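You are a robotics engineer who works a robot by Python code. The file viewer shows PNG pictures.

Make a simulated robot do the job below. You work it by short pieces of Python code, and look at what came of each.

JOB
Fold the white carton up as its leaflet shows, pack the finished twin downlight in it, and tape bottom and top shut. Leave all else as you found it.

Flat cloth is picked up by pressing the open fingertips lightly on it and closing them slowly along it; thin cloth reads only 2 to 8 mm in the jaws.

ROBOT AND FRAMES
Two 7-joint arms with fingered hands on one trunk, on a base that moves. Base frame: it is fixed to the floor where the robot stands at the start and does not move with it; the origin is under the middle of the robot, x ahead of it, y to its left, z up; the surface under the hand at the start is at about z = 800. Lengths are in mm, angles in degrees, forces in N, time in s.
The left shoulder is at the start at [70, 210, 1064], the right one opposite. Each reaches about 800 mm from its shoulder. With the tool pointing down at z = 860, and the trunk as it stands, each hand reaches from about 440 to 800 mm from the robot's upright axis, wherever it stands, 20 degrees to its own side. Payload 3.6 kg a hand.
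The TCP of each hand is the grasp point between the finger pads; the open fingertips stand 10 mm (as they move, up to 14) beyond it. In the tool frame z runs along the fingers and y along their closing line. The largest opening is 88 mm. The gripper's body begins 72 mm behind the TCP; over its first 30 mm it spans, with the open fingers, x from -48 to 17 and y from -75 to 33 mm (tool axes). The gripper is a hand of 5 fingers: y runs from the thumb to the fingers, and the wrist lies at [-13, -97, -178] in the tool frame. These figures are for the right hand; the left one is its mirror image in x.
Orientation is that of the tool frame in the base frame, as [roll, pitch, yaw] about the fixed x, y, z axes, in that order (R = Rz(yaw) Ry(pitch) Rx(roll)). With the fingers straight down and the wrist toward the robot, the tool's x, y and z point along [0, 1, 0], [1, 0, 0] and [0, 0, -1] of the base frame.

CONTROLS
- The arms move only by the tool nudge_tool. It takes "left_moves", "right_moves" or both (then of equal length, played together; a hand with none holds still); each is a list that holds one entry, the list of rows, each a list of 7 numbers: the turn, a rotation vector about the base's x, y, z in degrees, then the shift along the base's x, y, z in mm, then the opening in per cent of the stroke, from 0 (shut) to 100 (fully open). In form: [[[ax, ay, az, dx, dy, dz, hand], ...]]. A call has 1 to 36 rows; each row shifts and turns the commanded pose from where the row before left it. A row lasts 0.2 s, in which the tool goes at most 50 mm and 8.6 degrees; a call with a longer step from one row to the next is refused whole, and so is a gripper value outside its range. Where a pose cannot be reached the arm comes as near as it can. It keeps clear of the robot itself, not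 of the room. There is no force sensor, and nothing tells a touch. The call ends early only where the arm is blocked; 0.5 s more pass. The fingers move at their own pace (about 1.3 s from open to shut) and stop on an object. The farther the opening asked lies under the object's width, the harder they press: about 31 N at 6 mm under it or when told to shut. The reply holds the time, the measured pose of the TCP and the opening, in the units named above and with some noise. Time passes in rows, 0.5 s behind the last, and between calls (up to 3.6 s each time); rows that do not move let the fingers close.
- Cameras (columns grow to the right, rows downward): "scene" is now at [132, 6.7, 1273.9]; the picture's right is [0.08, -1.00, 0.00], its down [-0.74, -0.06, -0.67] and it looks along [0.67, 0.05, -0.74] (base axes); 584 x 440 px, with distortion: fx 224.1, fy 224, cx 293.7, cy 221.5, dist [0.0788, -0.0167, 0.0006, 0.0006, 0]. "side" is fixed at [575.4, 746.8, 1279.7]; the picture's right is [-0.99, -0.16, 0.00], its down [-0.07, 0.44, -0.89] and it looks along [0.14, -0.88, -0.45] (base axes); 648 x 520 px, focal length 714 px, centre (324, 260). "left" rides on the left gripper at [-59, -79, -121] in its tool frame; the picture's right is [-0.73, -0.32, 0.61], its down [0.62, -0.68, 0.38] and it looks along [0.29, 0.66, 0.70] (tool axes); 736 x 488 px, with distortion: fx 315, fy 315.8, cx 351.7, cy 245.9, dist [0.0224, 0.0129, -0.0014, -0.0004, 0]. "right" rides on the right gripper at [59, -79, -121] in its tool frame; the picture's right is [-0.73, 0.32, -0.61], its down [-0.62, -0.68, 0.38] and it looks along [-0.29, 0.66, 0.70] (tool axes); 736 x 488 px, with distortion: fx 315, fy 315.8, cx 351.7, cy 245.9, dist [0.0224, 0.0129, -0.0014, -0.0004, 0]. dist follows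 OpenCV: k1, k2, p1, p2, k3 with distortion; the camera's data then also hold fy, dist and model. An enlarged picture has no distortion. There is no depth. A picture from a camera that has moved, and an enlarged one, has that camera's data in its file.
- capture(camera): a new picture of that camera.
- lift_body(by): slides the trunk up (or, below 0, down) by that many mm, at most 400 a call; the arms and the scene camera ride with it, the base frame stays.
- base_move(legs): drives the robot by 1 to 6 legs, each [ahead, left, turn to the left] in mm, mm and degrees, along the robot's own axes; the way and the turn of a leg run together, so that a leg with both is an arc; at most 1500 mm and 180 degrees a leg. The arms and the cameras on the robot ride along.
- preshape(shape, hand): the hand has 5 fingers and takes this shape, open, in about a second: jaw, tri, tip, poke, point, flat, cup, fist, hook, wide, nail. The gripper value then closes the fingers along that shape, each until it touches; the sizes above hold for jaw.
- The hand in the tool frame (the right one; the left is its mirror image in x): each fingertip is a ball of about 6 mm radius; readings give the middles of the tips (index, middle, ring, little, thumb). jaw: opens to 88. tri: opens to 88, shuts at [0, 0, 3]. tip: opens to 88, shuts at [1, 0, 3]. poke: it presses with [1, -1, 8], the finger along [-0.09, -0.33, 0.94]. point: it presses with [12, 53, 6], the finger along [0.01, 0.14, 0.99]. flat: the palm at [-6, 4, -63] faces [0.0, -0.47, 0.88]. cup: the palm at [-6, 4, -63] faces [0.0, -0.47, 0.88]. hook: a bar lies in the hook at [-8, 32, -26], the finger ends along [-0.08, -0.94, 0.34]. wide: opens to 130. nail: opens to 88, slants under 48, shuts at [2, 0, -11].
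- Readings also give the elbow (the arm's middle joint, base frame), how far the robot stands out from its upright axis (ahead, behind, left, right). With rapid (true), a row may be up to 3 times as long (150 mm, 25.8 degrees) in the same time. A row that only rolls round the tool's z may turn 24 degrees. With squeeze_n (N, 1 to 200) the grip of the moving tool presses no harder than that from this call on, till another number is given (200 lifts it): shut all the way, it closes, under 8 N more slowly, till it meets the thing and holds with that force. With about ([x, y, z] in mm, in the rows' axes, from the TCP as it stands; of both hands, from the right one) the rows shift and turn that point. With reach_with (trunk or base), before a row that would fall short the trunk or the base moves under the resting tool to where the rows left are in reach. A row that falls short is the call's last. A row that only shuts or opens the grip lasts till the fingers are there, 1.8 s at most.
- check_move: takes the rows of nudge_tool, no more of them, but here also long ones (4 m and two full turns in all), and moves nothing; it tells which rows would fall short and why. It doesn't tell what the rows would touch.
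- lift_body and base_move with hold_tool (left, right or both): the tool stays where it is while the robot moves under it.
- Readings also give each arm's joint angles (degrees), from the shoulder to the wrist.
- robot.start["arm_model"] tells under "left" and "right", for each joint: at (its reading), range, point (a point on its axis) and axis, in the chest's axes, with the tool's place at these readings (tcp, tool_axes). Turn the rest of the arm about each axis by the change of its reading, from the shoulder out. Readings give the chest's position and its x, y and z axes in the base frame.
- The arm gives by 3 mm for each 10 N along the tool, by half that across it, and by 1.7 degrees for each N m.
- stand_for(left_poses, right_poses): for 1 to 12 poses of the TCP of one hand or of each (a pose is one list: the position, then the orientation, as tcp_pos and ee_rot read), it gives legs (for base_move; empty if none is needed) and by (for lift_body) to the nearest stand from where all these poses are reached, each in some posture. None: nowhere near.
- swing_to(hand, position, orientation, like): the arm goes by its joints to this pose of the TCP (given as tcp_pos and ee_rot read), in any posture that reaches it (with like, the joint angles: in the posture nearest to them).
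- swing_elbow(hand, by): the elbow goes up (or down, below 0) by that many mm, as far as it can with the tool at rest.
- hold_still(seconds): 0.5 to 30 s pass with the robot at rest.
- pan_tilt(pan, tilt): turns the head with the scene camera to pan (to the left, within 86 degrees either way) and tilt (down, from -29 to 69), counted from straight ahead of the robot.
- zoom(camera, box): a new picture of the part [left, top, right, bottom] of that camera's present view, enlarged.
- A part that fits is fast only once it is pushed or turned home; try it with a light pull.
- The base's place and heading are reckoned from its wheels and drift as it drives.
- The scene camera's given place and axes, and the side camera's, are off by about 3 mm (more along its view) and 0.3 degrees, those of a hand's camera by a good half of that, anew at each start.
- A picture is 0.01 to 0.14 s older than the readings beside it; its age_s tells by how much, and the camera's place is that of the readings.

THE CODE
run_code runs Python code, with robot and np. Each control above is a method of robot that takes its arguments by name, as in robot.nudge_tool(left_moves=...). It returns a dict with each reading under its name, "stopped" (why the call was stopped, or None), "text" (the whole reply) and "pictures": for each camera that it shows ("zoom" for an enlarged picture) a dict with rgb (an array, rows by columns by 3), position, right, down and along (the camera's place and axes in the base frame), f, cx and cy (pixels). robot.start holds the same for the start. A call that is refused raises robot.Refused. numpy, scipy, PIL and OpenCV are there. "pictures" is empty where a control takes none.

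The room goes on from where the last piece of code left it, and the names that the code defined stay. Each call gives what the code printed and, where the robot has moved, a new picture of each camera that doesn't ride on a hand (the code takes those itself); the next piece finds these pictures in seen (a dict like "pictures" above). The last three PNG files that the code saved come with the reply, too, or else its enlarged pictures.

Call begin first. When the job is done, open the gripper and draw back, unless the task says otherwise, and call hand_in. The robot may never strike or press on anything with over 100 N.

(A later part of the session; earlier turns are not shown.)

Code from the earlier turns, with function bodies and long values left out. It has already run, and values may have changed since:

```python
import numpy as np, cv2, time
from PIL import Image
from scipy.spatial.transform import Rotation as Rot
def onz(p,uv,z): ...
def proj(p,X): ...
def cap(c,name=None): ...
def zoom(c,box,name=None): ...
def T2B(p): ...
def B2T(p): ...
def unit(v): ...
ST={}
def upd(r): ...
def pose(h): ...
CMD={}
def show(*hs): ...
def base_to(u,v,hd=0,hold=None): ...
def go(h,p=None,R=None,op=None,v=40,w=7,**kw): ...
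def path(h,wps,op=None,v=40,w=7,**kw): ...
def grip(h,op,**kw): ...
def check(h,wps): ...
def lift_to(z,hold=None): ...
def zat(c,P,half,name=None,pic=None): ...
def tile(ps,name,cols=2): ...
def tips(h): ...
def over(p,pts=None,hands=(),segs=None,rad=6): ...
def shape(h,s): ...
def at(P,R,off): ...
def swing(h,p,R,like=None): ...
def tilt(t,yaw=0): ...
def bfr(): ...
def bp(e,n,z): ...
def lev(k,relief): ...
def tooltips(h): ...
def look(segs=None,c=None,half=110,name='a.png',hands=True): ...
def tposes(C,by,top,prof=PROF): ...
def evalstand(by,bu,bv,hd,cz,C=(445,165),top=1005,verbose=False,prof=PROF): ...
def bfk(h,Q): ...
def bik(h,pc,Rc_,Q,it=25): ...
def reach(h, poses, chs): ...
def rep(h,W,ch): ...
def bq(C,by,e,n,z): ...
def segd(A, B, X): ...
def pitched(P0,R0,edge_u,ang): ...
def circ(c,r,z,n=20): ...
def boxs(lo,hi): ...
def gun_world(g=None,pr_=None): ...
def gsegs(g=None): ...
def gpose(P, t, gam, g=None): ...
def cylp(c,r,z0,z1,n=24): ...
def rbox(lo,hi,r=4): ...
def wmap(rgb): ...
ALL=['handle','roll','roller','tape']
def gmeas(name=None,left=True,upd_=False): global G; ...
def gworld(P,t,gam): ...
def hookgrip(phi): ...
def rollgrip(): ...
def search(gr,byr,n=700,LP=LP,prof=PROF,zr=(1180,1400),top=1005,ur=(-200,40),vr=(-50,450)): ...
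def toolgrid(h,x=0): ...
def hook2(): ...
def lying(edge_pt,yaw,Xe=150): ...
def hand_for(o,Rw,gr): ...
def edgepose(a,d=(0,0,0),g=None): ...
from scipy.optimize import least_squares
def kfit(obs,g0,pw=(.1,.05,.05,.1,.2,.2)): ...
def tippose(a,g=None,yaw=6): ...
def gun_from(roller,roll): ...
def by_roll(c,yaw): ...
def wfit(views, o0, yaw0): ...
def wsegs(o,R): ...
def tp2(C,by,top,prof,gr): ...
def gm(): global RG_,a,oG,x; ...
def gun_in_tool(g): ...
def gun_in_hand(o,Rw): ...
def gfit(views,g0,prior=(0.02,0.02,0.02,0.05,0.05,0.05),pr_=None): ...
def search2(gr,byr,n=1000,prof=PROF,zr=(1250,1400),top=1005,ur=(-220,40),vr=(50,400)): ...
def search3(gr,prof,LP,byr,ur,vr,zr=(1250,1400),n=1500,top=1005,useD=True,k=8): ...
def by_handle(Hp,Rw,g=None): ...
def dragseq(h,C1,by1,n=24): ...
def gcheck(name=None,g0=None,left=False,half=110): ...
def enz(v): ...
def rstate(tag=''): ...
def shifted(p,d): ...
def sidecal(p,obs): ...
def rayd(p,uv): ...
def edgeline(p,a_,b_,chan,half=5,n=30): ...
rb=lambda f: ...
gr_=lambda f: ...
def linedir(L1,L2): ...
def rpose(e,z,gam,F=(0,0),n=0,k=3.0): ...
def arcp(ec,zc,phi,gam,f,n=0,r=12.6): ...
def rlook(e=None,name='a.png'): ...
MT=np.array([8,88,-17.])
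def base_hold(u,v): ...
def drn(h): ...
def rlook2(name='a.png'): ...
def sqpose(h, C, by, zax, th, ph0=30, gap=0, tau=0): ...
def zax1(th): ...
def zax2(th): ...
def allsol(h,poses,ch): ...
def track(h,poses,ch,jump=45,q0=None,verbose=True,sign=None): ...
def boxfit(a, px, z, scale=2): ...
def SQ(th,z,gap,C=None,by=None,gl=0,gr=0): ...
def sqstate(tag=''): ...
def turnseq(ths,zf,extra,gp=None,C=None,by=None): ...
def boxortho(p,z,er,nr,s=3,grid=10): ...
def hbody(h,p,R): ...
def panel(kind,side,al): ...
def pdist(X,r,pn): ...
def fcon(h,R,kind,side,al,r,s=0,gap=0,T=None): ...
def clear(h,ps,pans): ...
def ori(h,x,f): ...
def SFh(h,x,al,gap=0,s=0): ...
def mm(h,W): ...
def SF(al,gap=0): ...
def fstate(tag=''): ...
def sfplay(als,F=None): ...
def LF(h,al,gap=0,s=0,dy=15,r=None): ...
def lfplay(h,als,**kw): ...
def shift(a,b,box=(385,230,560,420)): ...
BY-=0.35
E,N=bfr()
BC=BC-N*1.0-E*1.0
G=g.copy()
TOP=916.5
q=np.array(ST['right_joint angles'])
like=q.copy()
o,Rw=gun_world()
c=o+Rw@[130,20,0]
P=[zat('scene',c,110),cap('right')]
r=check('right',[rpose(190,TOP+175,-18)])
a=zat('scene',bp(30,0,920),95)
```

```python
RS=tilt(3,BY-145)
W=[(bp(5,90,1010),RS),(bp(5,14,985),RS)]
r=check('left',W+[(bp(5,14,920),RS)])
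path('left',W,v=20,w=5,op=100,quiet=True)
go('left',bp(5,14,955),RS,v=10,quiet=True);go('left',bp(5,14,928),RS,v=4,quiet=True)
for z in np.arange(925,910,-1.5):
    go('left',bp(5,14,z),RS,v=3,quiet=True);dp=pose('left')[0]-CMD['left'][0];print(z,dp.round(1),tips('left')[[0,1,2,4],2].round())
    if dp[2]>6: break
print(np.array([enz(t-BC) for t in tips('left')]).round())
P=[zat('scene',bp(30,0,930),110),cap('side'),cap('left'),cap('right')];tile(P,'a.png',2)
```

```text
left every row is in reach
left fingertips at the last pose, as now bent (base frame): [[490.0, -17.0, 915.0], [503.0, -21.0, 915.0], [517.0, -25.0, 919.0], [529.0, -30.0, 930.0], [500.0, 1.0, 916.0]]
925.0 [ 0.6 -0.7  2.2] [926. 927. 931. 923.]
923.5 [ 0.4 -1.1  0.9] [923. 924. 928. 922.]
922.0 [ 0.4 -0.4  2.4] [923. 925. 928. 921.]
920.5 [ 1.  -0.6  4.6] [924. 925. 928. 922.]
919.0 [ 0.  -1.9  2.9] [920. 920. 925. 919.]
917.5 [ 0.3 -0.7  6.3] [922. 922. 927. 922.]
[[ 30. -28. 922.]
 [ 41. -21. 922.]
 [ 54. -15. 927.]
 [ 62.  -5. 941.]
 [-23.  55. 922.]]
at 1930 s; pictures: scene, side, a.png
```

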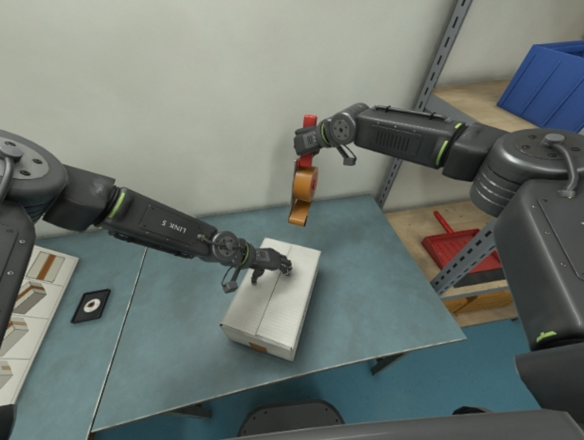

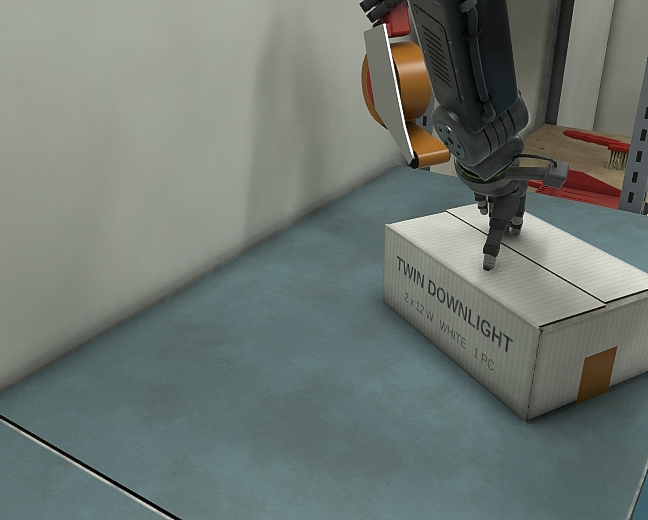

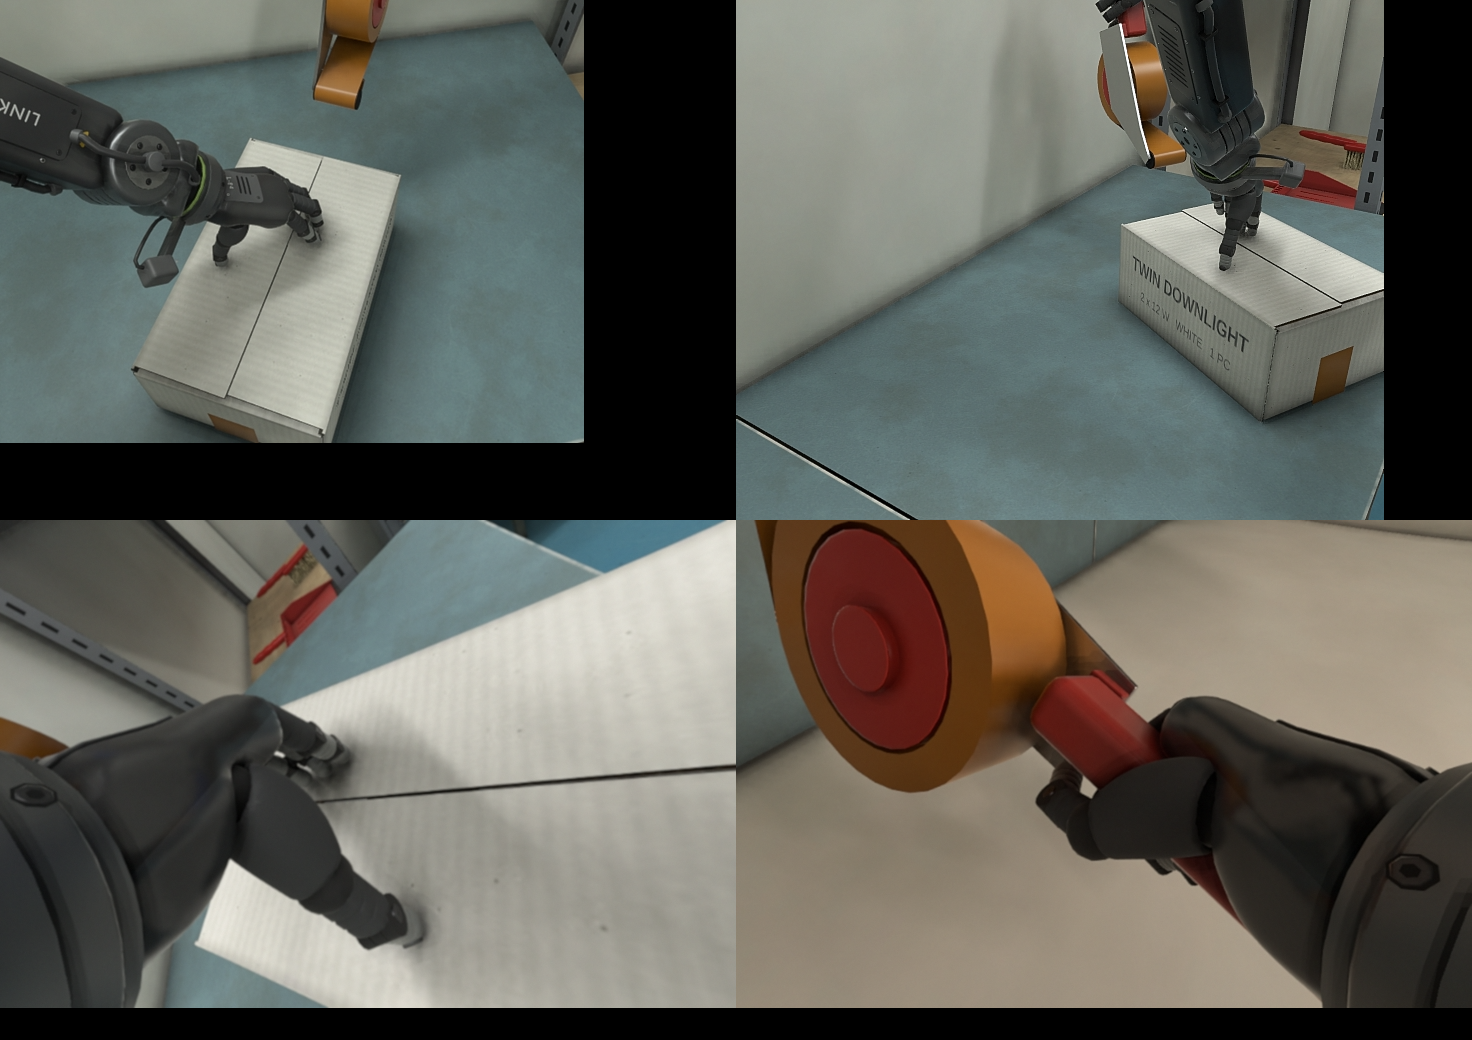

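```python
go('right',*rpose(178,TOP+10,-28),v=10,w=3);rstate()
sz=zoom('side',[350,130,520,266]);sc_=zat('scene',bp(160,0,930),49);sf=zoom('side',[370,190,648,413])
Image.fromarray(sz['rgb']).resize((1296,1040),Image.LANCZOS).save('a.png');Image.fromarray(over(sc_,segs=gsegs())).resize((1168,880),Image.LANCZOS).save('b.png');Image.fromarray(sf['rgb']).resize((1296,1040),Image.LANCZOS).save('c.png')
```

```text
right: p=[ 759.36   41.64 1068.6 ] z=[ 71. -11. -69.] y=[  2.  99. -14.] op=0.2 elb=[ 359. -117. 1251.] q=[ 83.  22. -90.  49. 110. -37. -98.] dp=[ 1.45 -0.94  0.23] dr=[ 0.17 -0.16 -0.18]
  chest [  23.97  205.49 1284.5 ] t 1934.6
 roller [179.8   0.9 926.5] cmd [178.    0.  926.5] lean -27.9 dp [ 1.7 -0.2  0.2] dr [ 0.22 -0.07 -0.18] q [83, 22, -90, 49, 110, -37, -98]
at 1937 s; pictures: scene, side, a.png, b.png, c.png
```

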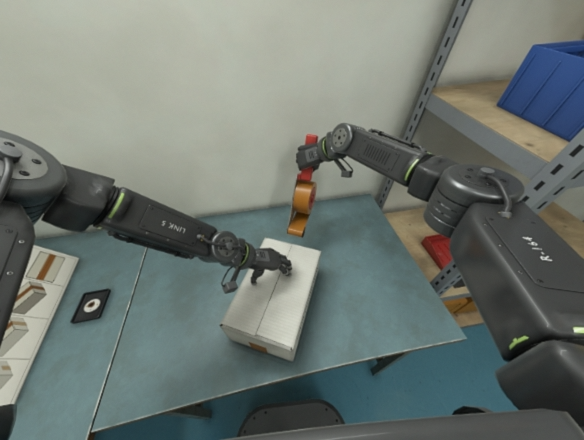

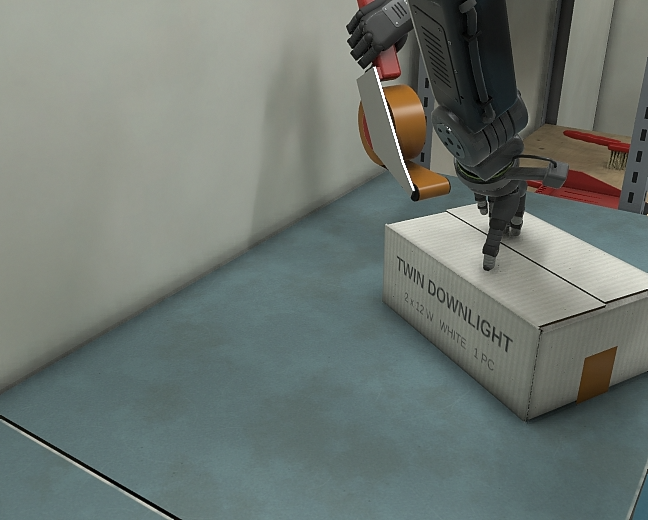

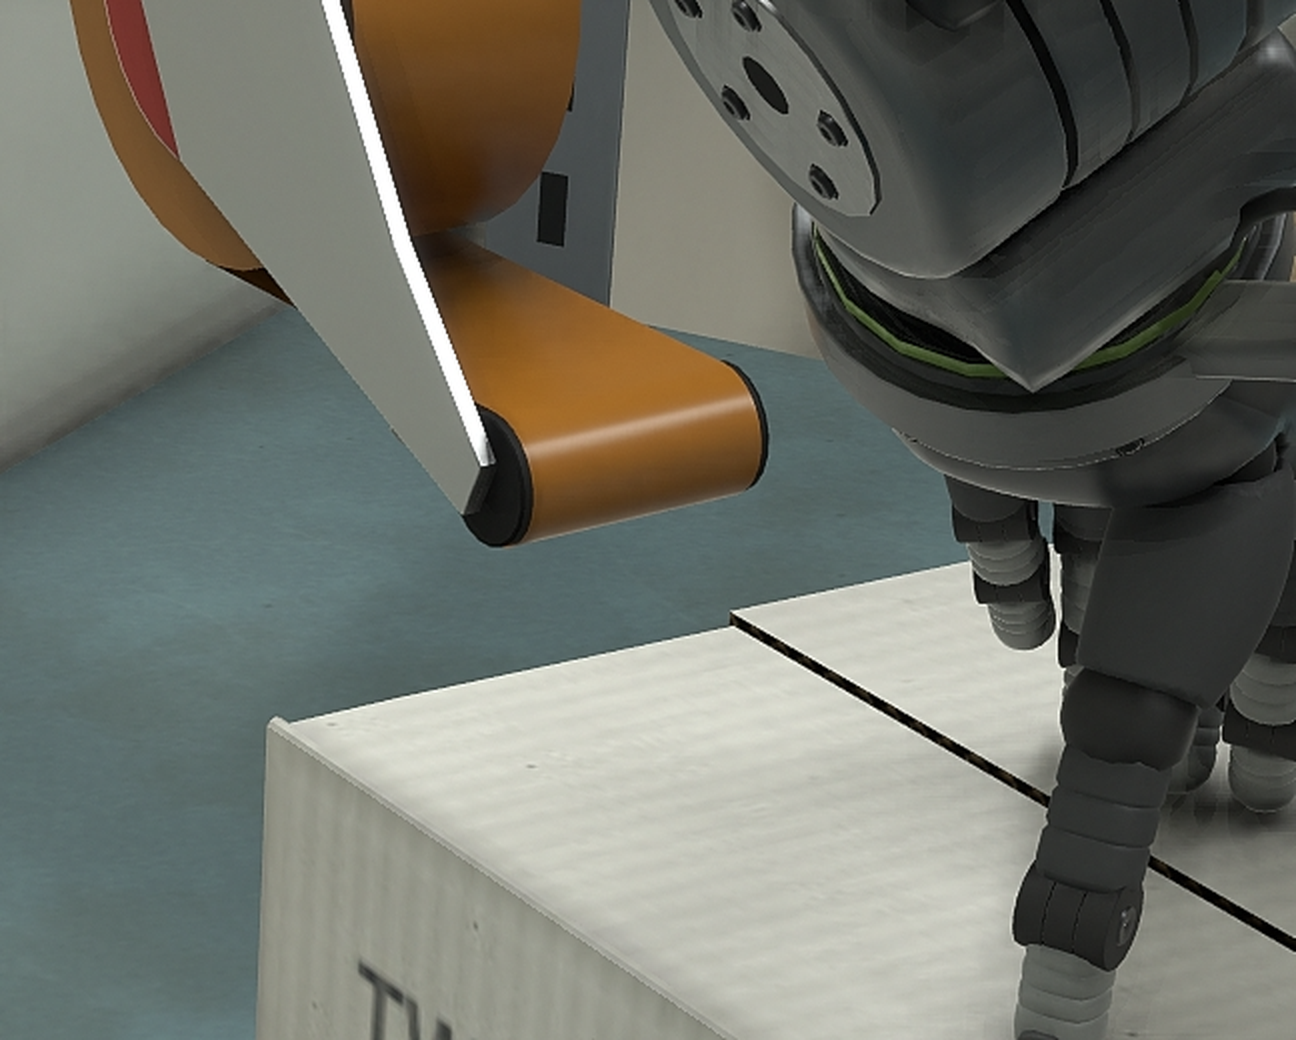

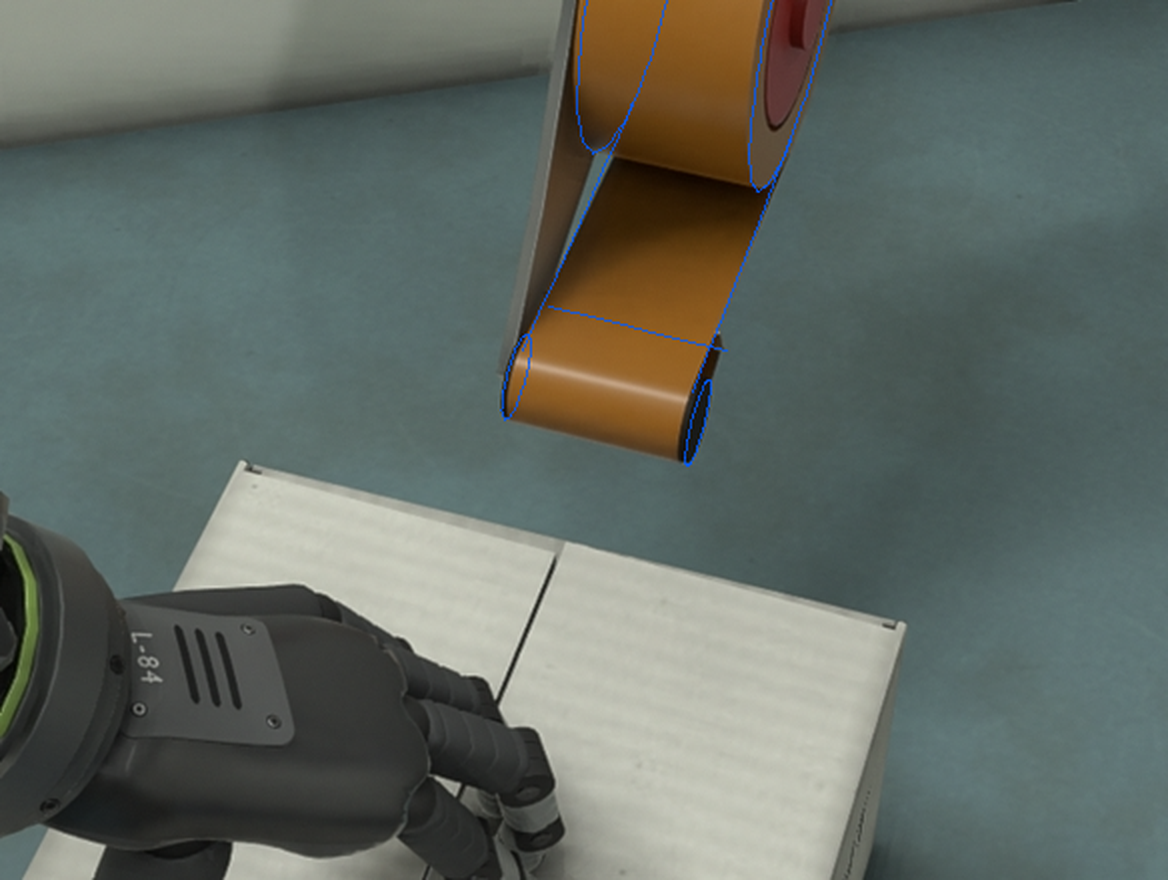

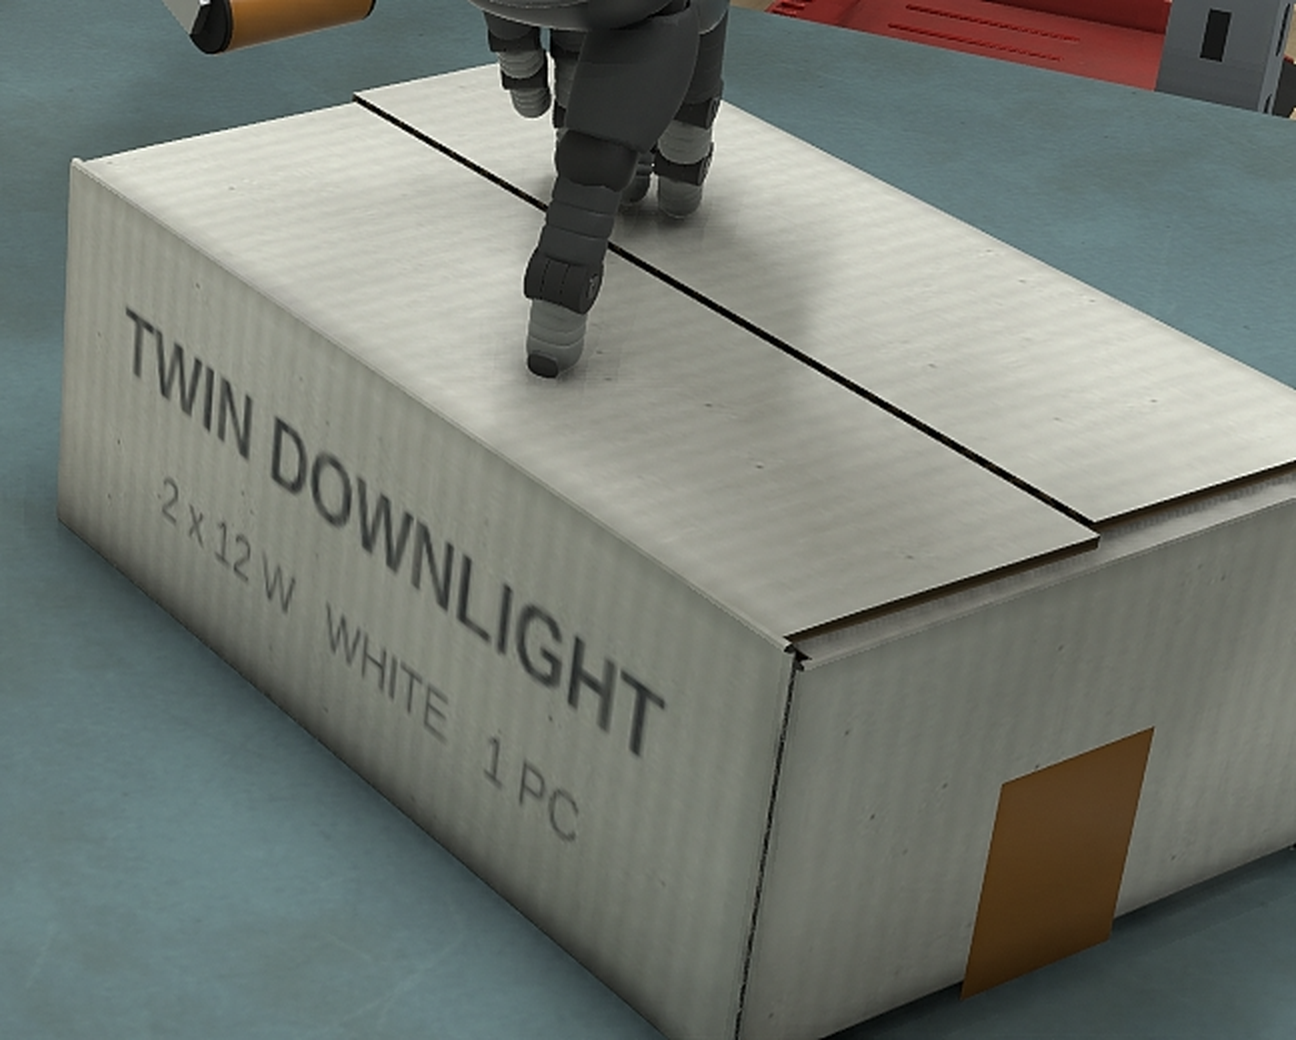

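```python
def ray(p,uv):
    X=onz(p,uv,0);o=np.array(p['position'],float);return o,unit(X-o)
def tri2(obs):
    A=np.zeros((3,3));b=np.zeros(3)
    for p,uv in obs:
        o,d=ray(p,uv);M=np.eye(3)-np.outer(d,d);A+=M;b+=M@o
    return B2T(np.linalg.solve(A,b))
h2=lambda x,y:(x/2,y/2)
# side camera offset from the box itself
pts=[(bp(-141,93.5,914.5)-E*1.5,sf,h2(790,650)),(bp(141,93.5,914.5)-E*1.5,sf,h2(73,162)),(bp(141,94,801)-E*1.5,sf,h2(58,522)),(bp(-138,0,916),sf,h2(1098,527)),(bp(137,0,916),sf,h2(355,97)),(tips('left')[4],sf,h2(552,352))]
s=least_squares(lambda d:np.r_[np.concatenate([proj(shifted(p,d),T2B(X))[0]-uv for X,p,uv in pts]),d*0.03],np.zeros(4));SD=s.x;print(SD,s.fun[:-4].round(1))
szs=shifted(sz,SD)
for nm,a_,b_ in (('seam',(560,547),(733,618)),('rollL',(516,376),(497,476)),('rollR',(697,422),(738,426)),('corner',(243,463),(272,720))):
    print(nm,enz(tri2([(sc_,h2(*a_)),(szs,h2(*b_))])-BC).round(1))
rstate()
```

```text
[-1.62 27.95  6.38  1.61] [-2.3 -0.3 -1.4  0.3 -2.1 -0.8 -1.1  1.2 -0.7  1.6  7.5 -2. ]
Traceback (most recent call last):
  File "code285", line 2, in ray
    X=onz(p,uv,0);o=np.array(p['position'],float);return o,unit(X-o)
  File "code3", line 12, in onz
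    o,v=ray(p,uv); return o+v*(z-o[2])/v[2]
        ~~~^^^^^^
  File "code285", line 2, in ray
    X=onz(p,uv,0);o=np.array(p['position'],float);return o,unit(X-o)
  File "code3", line 12, in onz
    o,v=ray(p,uv); return o+v*(z-o[2])/v[2]
        ~~~^^^^^^
RecursionError: maximum recursion depth exceeded
at 1937 s; pictures: none, as the robot has not moved
```

```python
import linecache,re
src=''.join(linecache.cache['code3'][2]);m=re.search(r'^def ray\(.*?(?=^\S)',src,re.S|re.M);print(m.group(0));exec(m.group(0))
def tri2(obs):
    A=np.zeros((3,3));b=np.zeros(3)
    for p,uv in obs:
        o,d=ray(p,uv);d=unit(d);M=np.eye(3)-np.outer(d,d);A+=M;b+=M@o
    return B2T(np.linalg.solve(A,b))
s=least_squares(lambda d:np.r_[np.concatenate([proj(shifted(p,d),T2B(X))[0]-uv for X,p,uv in pts[:5]]),d*0.05],np.zeros(4));SD=s.x;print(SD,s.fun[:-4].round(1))
szs=shifted(sz,SD)
for nm,a_,b_ in (('seam',(560,547),(733,618)),('rollL',(516,376),(497,476)),('rollR',(697,422),(738,426)),('corner',(243,463),(272,720))):
    print(nm,enz(tri2([(sc_,h2(*a_)),(szs,h2(*b_))])-BC).round(1))
rstate()
```

```text
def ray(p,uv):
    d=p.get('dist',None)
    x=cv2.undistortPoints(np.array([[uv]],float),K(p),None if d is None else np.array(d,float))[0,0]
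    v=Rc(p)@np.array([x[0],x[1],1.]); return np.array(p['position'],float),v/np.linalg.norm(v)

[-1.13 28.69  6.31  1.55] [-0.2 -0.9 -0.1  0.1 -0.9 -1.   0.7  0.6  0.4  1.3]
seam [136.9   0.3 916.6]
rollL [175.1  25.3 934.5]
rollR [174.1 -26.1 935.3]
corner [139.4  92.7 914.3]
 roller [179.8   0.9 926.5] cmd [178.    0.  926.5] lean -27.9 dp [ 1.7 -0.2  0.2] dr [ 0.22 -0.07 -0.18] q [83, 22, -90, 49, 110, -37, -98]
at 1937 s; pictures: none, as the robot has not moved
```

```python
obs=[(sc_,(0,0,25.7),h2(516,376)),(sc_,(0,0,-25.7),h2(697,422)),(szs,(0,0,25.7),h2(497,476)),(szs,(0,0,-25.7),h2(738,426))]
g2=kfit(obs,G,pw=(.2,.15,.15,.15,.3,.3));print(G,g2)
o,Rw=gun_world();c=o+Rw@[130,20,0];V=[(zat('scene',c,90),ALL),(cap('right'),['handle','roll']),(shifted(zoom('side',[290,0,560,217]),SD),['roller','tape','roll'])]
tile([over(v[0],segs=gsegs(g2)) for v in V],'a.png',2)
G=g2;rstate()
```

```text
rms 0.20385810826929
[ 10.56  24.98  -8.36 -10.25  -6.17 -58.66] [  9.85  24.15  -5.93 -13.9   -6.85 -59.03]
 roller [174.5  -0.4 934.9] cmd [172.7  -1.3 934.9] lean -30.2 dp [ 1.7 -0.2  0.2] dr [ 0.22 -0.07 -0.18] q [83, 22, -90, 49, 110, -37, -98]
at 1941 s; pictures: a.png
```

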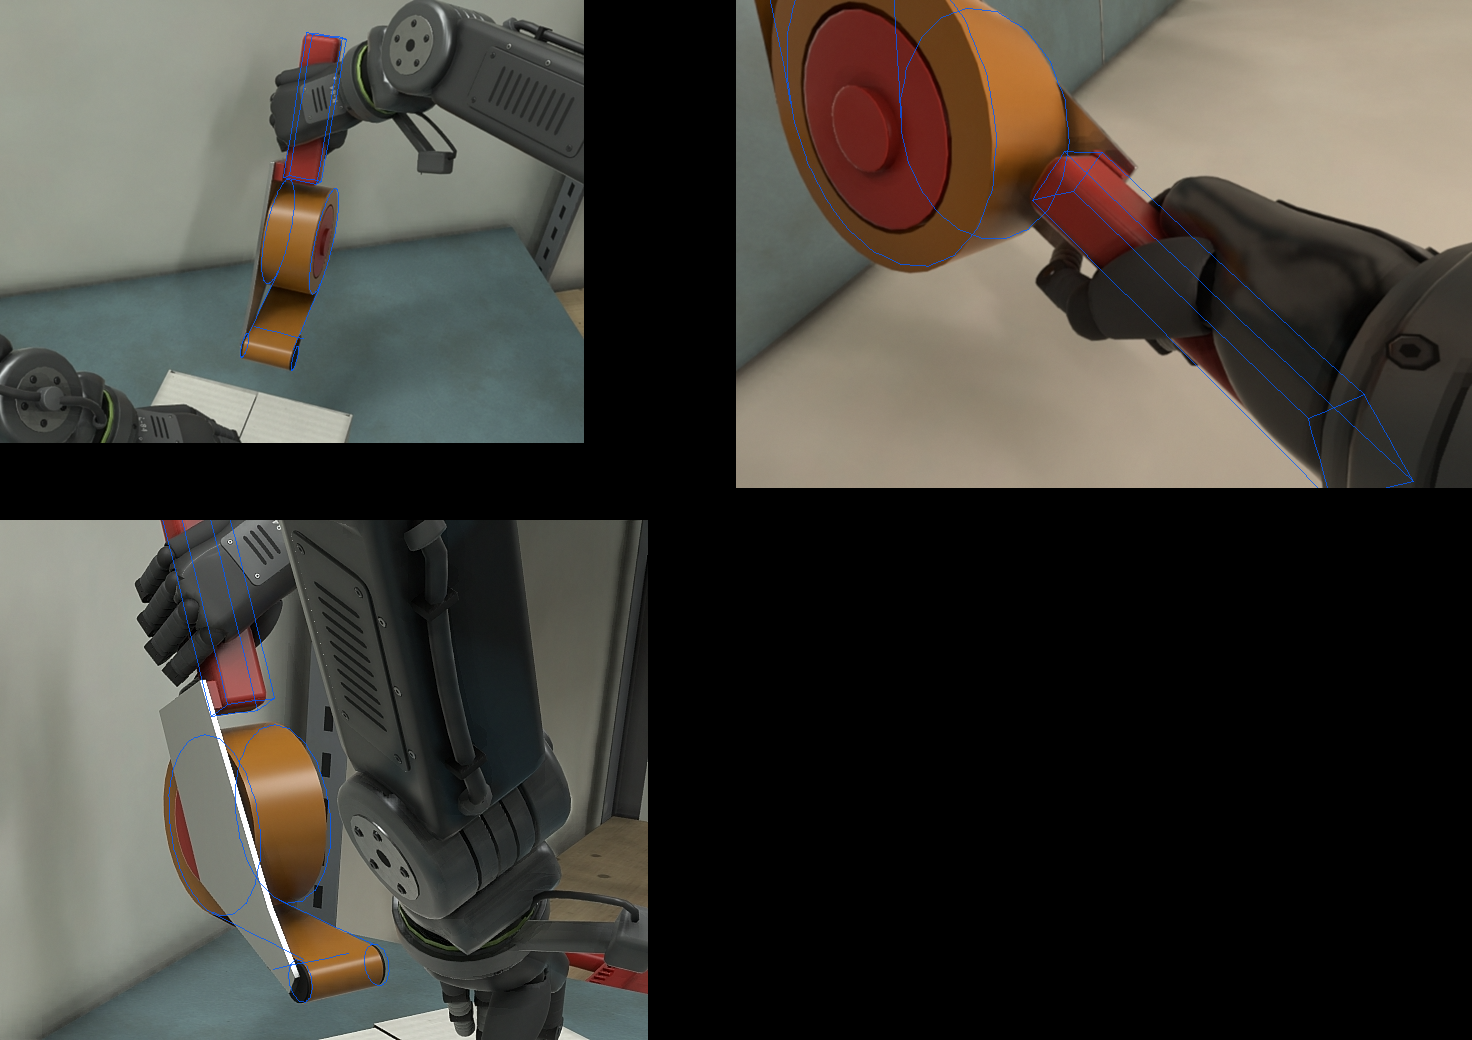

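```python
r=check('right',[rpose(170,TOP-56,-28),rpose(143,TOP-56,-28),rpose(143,TOP-5,-26)])
go('right',*rpose(170,TOP-56,-28),v=10,quiet=True);rstate();s0=cap('side');BX=(470,335,630,420)
for e in (158,153,149,146,143):
    go('right',*rpose(e,TOP-56,-28),v=3,quiet=True);rstate();print(shift(s0,cap('side'),BX))
    p,R=pose('right')
    if np.degrees(Rot.from_matrix(R@CMD['right'][1].T).magnitude())>1.7: break
o,Rw=gun_world();P=[zat('scene',o+[0,0,40],60),zoom('side',[330,130,560,315]),cap('right')];tile([P[0],P[1],over(P[2],segs=gsegs())],'a.png',2)
```

```text
right every row is in reach
right fingertips at the last pose, as now bent (base frame): [[652.0, -227.0, 1081.0], [657.0, -231.0, 1093.0], [660.0, -234.0, 1105.0], [665.0, -236.0, 1115.0], [665.0, -222.0, 1048.0]]
 roller [170.3  -0.3 864. ] cmd [170.    0.  860.5] lean -28.4 dp [ 1.3 -1.7  2.5] dr [ 0.11  0.37 -0.4 ] q [75, 21, -89, 49, 110, -30, -104]
 roller [156.7   1.9 859.8] cmd [158.    0.  860.5] lean -28.3 dp [-0.4  1.  -1.6] dr [ 0.05  0.33 -0.27] q [76, 24, -92, 54, 107, -27, -98]
[ 0. -0.]
 roller [154.1   0.4 858. ] cmd [153.    0.  860.5] lean -27.7 dp [ 0.6 -0.2 -1.7] dr [-0.1  -0.27 -0.29] q [77, 25, -95, 58, 106, -25, -95]
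[ 0.1 -0.1]
 roller [151.9   0.5 858.9] cmd [149.    0.  860.5] lean -27.2 dp [0.9 0.4 0.7] dr [ 0.04 -0.79 -0.01] q [78, 25, -96, 59, 105, -24, -94]
[ 0.  -0.1]
 roller [152.7   0.2 857.6] cmd [146.    0.  860.5] lean -26.7 dp [ 3.4 -0.1  0.9] dr [ 0.18 -1.31  0.07] q [78, 26, -96, 60, 104, -23, -92]
[ 0.1 -0.1]
 roller [150.4  -0.8 855.6] cmd [143.    0.  860.5] lean -26.0 dp [ 2.4 -0.7  0.8] dr [ 0.12 -1.98  0.14] q [79, 26, -98, 62, 102, -22, -90]
[0.3 0.2]
at 1960 s; pictures: scene, side, a.png
```

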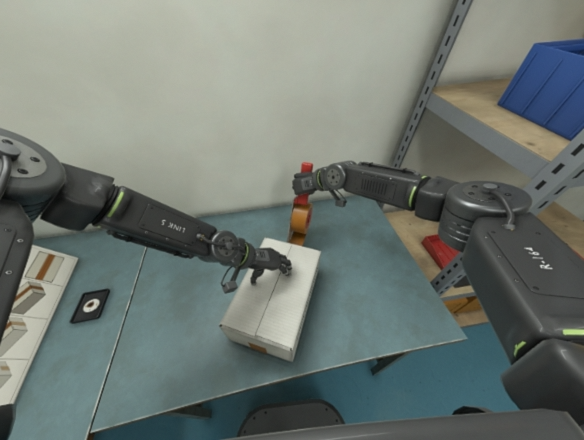

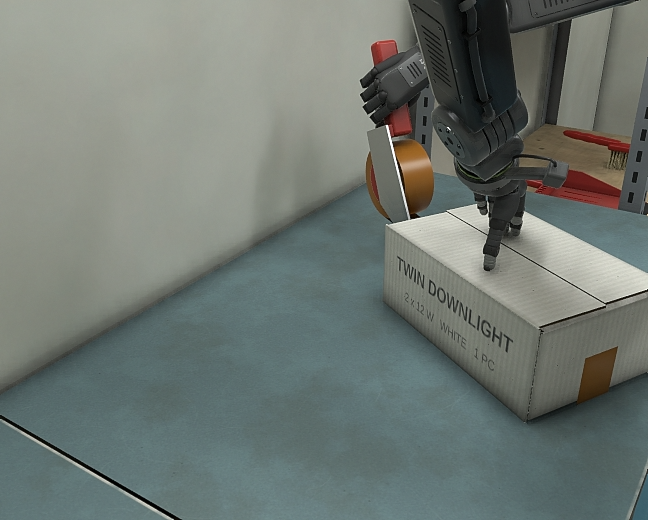

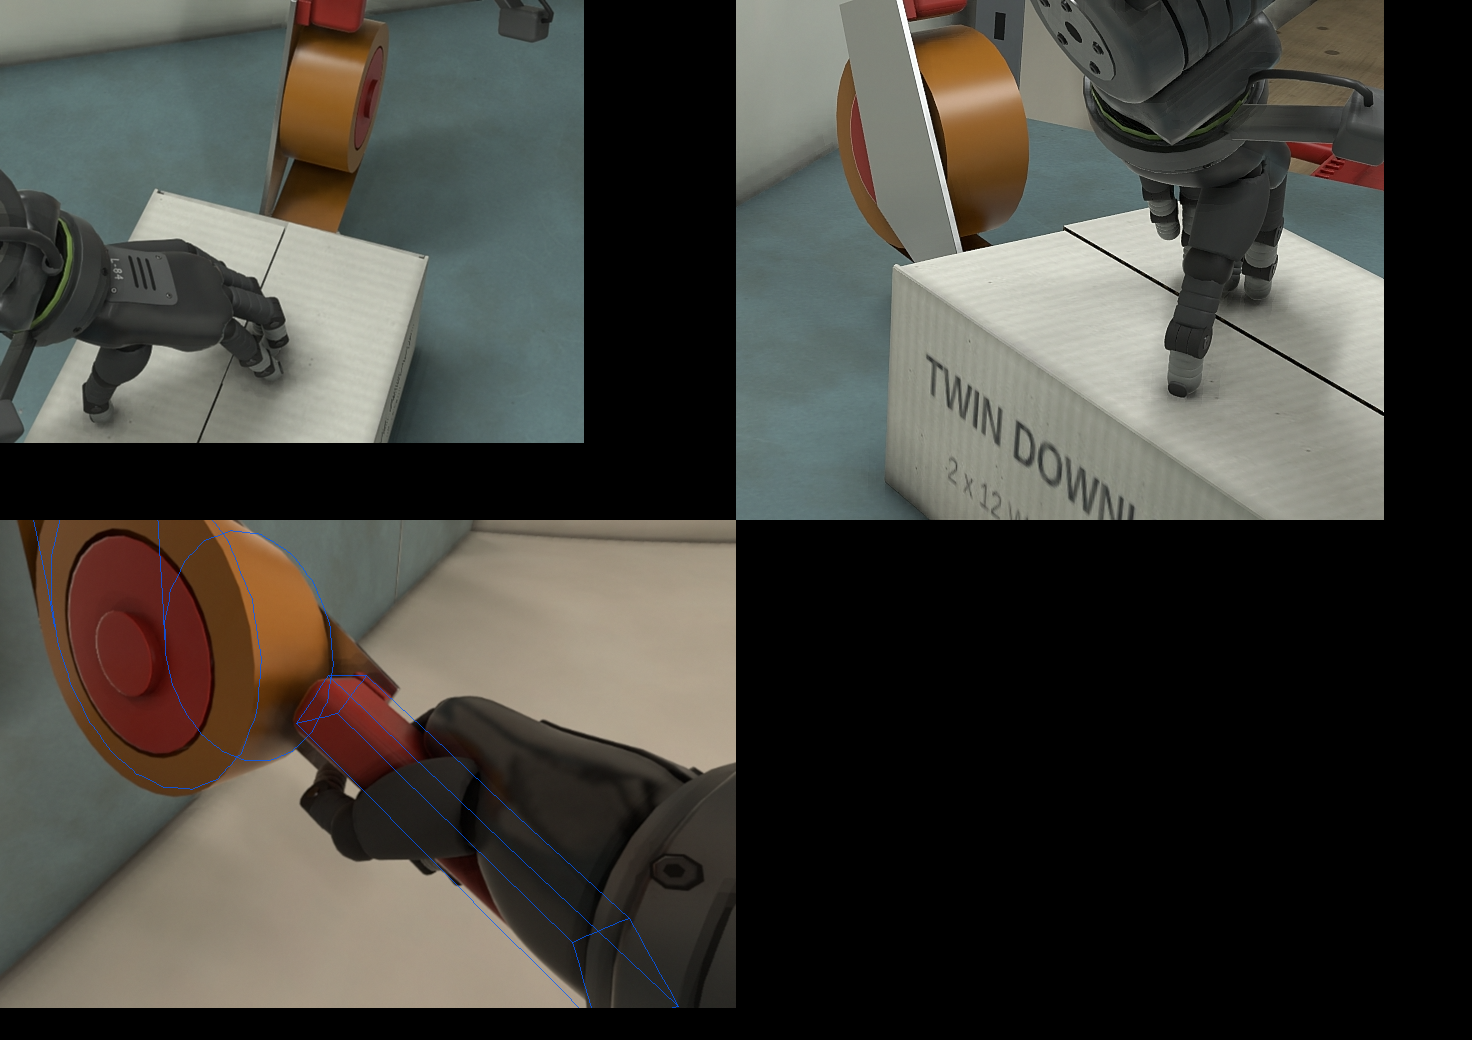

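```python
for e,z,g_ in [(143.5,TOP-44,-28),(143.5,TOP-30,-28),(143.5,TOP-16,-28),(144,TOP-4,-28),(145,TOP+3,-27)]:
    go('right',*rpose(e,z,g_),v=3,w=1.5,quiet=True,tol=14,rtol=5);rstate();print(shift(s0,cap('side'),BX))
o,Rw=gun_world();P=[zat('scene',o,49),zoom('side',[370,150,520,270])];tile(P,'a.png',2)
```

```text
roller [151.8  -1.3 866.9] cmd [143.5   0.  872.5] lean -26.2 dp [ 3.8 -1.6 -0.4] dr [ 0.21 -1.79  0.06] q [80, 27, -98, 64, 102, -22, -88]
[0.4 0.5]
 roller [150.3  -0.6 881.7] cmd [143.5   0.  886.5] lean -26.1 dp [ 2.1 -0.6  0.5] dr [ 0.11 -1.87  0.12] q [81, 27, -98, 64, 101, -23, -87]
[0.4 0.5]
 roller [150.6  -2.1 894.6] cmd [143.5   0.  900.5] lean -26.3 dp [ 2.9 -1.7 -1.1] dr [ 0.04 -1.67  0.19] q [83, 28, -98, 65, 101, -24, -86]
[0.4 0.4]
 roller [151.2  -0.1 908.6] cmd [144.    0.  912.5] lean -26.3 dp [3.  0.3 0.9] dr [ 0.04 -1.67  0.19] q [84, 28, -98, 66, 100, -25, -84]
[0.4 0.5]
 roller [149.    1.2 916.4] cmd [145.    0.  919.5] lean -25.7 dp [0.7 1.5 0.6] dr [ 0.2  -1.3   0.29] q [87, 29, -101, 68, 101, -25, -82]
[0.3 0.6]
at 1975 s; pictures: scene, side, a.png
```

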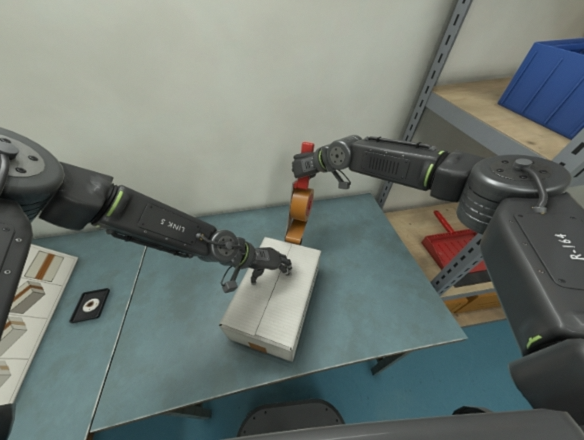

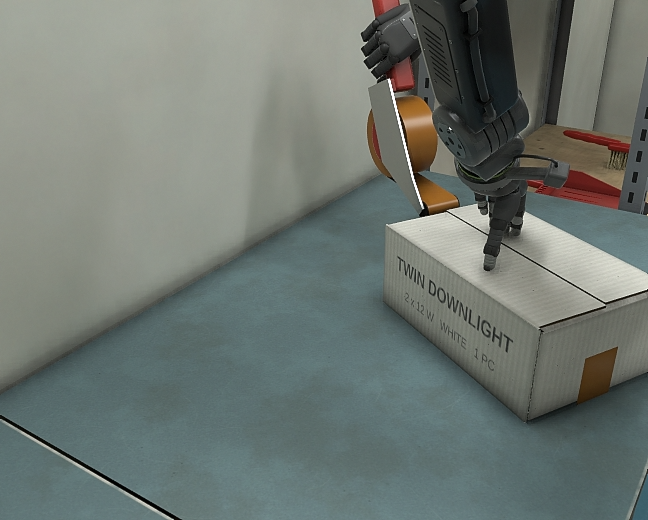

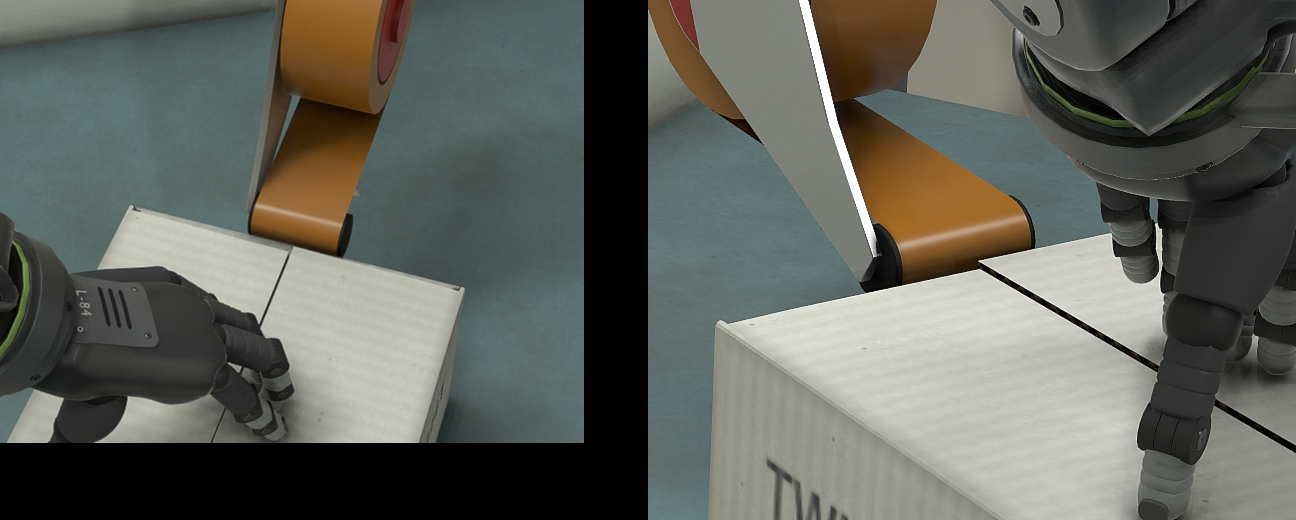

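```python
path('right',[rpose(146,TOP+10,-26),rpose(145,TOP+17,-24),rpose(134,TOP+17,-20)],v=3,w=1.5,quiet=True,tol=14,rtol=5);rstate()
for e,z,g_ in [(133,TOP+12,-19),(132,TOP+8.5,-18)]:
    go('right',*rpose(e,z,g_),v=2,w=1.5,quiet=True,tol=14,rtol=5);rstate()
o,Rw=gun_world();P1=[zat('scene',o,49),zoom('side',[370,150,520,270])]
for e,z,g_ in [(120,TOP+8.5,-15),(108,TOP+8.5,-12),(98,TOP+8.5,-11)]:
    go('right',*rpose(e,z,g_),v=3,w=1.5,quiet=True,tol=14,rtol=5);rstate();print(shift(s0,cap('side'),BX))
o,Rw=gun_world();P=[zat('scene',o,49),zoom('side',[370,150,520,270])];tile(P1+P,'a.png',2)
```

```text
roller [132.2   1.3 934.3] cmd [134.   -0.  933.5] lean -20.2 dp [-1.2  0.3  0.4] dr [ 0.26  0.17 -0.08] q [94, 32, -108, 83, 72, -21, -51]
 roller [132.8   0.8 930.4] cmd [133.   -0.  928.5] lean -19.1 dp [0.2 0.1 1.7] dr [ 0.12  0.1  -0.11] q [93, 33, -107, 84, 67, -21, -47]
 roller [127.4   2.7 928.5] cmd [132.   0. 925.] lean -19.0 dp [-1.7  0.9  1.2] dr [ 0.46  1.   -0.17] q [92, 33, -106, 86, 64, -22, -45]
 roller [114.2   1.4 927.2] cmd [120.   0. 925.] lean -16.0 dp [-2.7  0.9 -0.1] dr [ 0.14  1.03 -0.04] q [89, 35, -102, 93, 50, -27, -35]
[0.3 0.5]
 roller [105.    1.9 926.9] cmd [108.   0. 925.] lean -12.6 dp [-1.2  1.8  0.7] dr [ 0.    0.58 -0.07] q [87, 37, -98, 99, 40, -33, -30]
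[0.3 0.4]
 roller [ 94.4   1.7 928.6] cmd [ 98.   0. 925.] lean -11.8 dp [-1.2  0.9  2.1] dr [ 0.11  0.76 -0.22] q [86, 37, -97, 102, 36, -36, -27]
[0.2 0.4]
at 1998 s; pictures: scene, side, a.png
```

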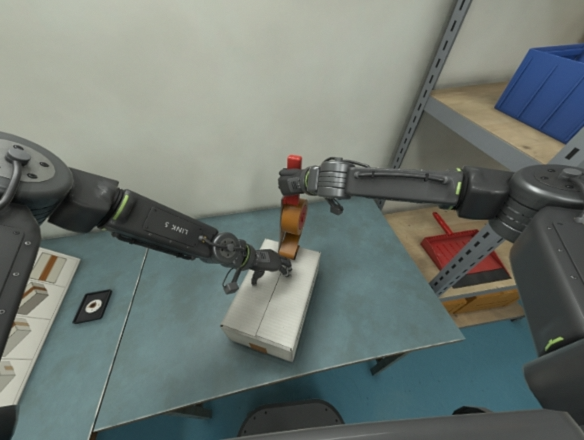

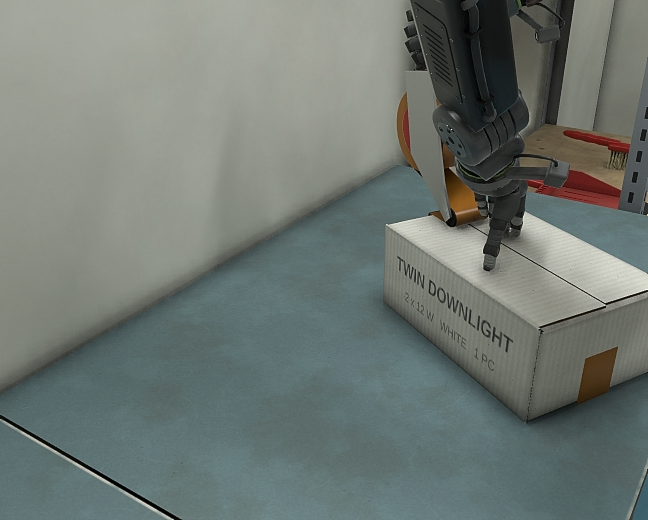

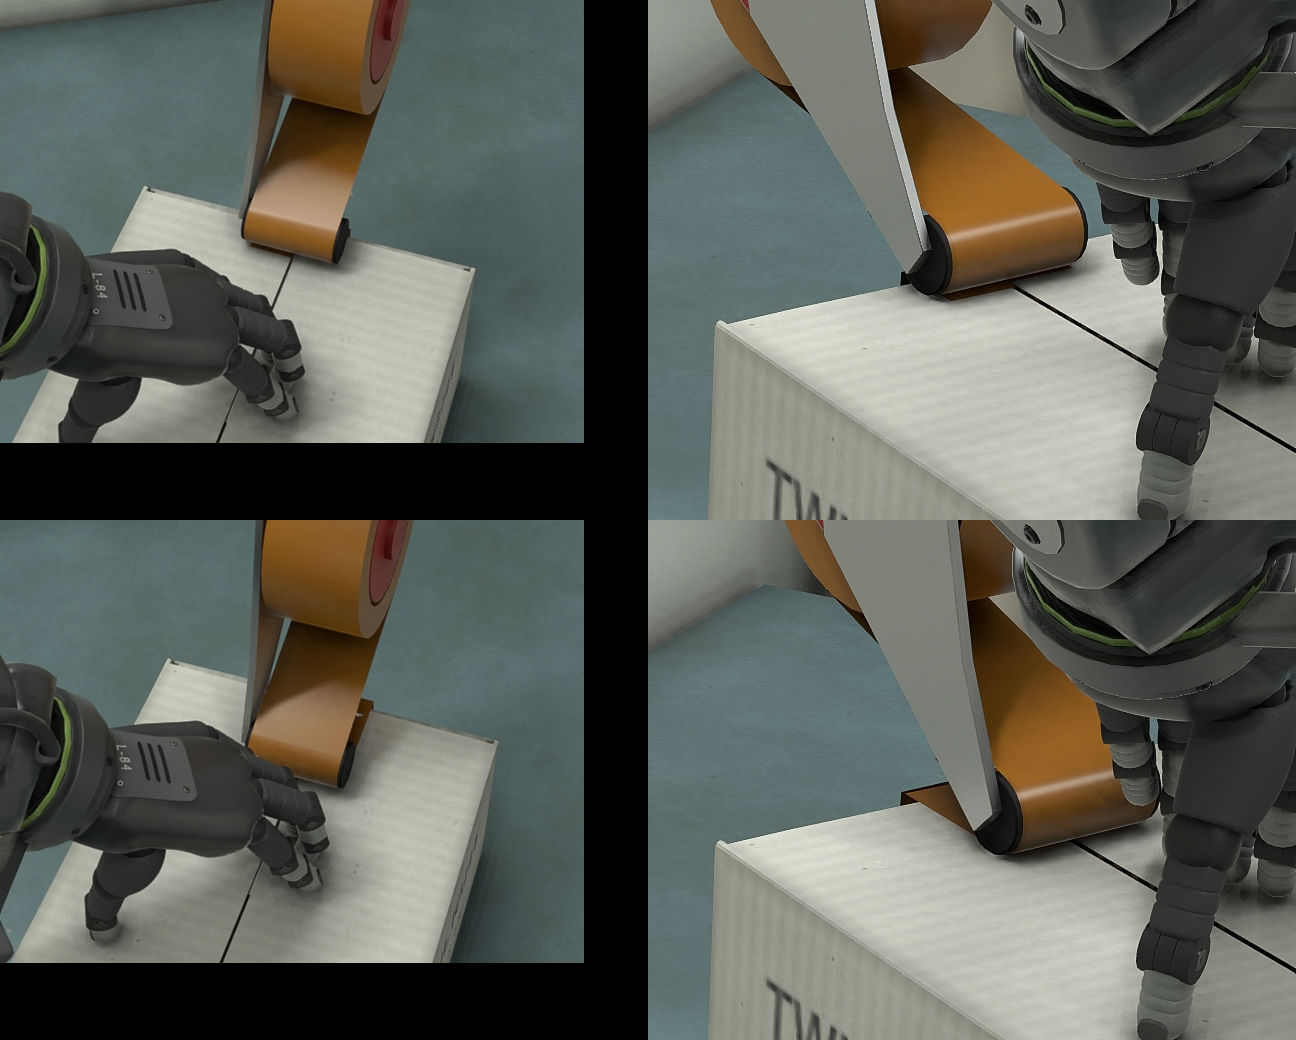

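```python
go('right',*rpose(98,TOP+6.5,-10),v=2,w=1,quiet=True,tol=14,rtol=5);rstate()
go('left',CMD['left'][0]+[0,0,16]-E*4,v=4,quiet=True)
go('left',bp(-40,70,985),RS,v=15,quiet=True)
o,Rw=gun_world();P1=[zat('scene',o-E*20,60),zoom('side',[370,150,560,302])]
Rf=tilt(8,BY-132)
go('left',at(bp(-45,75,990),Rf,MT),Rf,v=15,w=4,quiet=True);shape('left','flat');grip('left',50,quiet=True);print(tooltips('left').round().tolist(),MT)
P=[zat('scene',bp(0,30,950),110),cap('left')];tile(P1+P,'a.png',2);rstate()
```

```text
roller [ 92.6   2.1 928.1] cmd [ 98.  -0. 923.] lean -11.2 dp [-1.4  0.8  2.7] dr [ 0.21  1.24 -0.32] q [85, 37, -97, 103, 35, -37, -27]
[[-10.0, 81.0, -22.0], [9.0, 89.0, -15.0], [26.0, 81.0, -17.0], [46.0, 63.0, -30.0], [-34.0, 47.0, -40.0]] [  8.  88. -17.]
 roller [ 91.2   2.8 927.3] cmd [ 98.  -0. 923.] lean -11.5 dp [-1.8  2.3  1.2] dr [ 0.06  1.54 -0.16] q [88, 38, -97, 104, 38, -37, -28]
at 2014 s; pictures: scene, side, a.png
```

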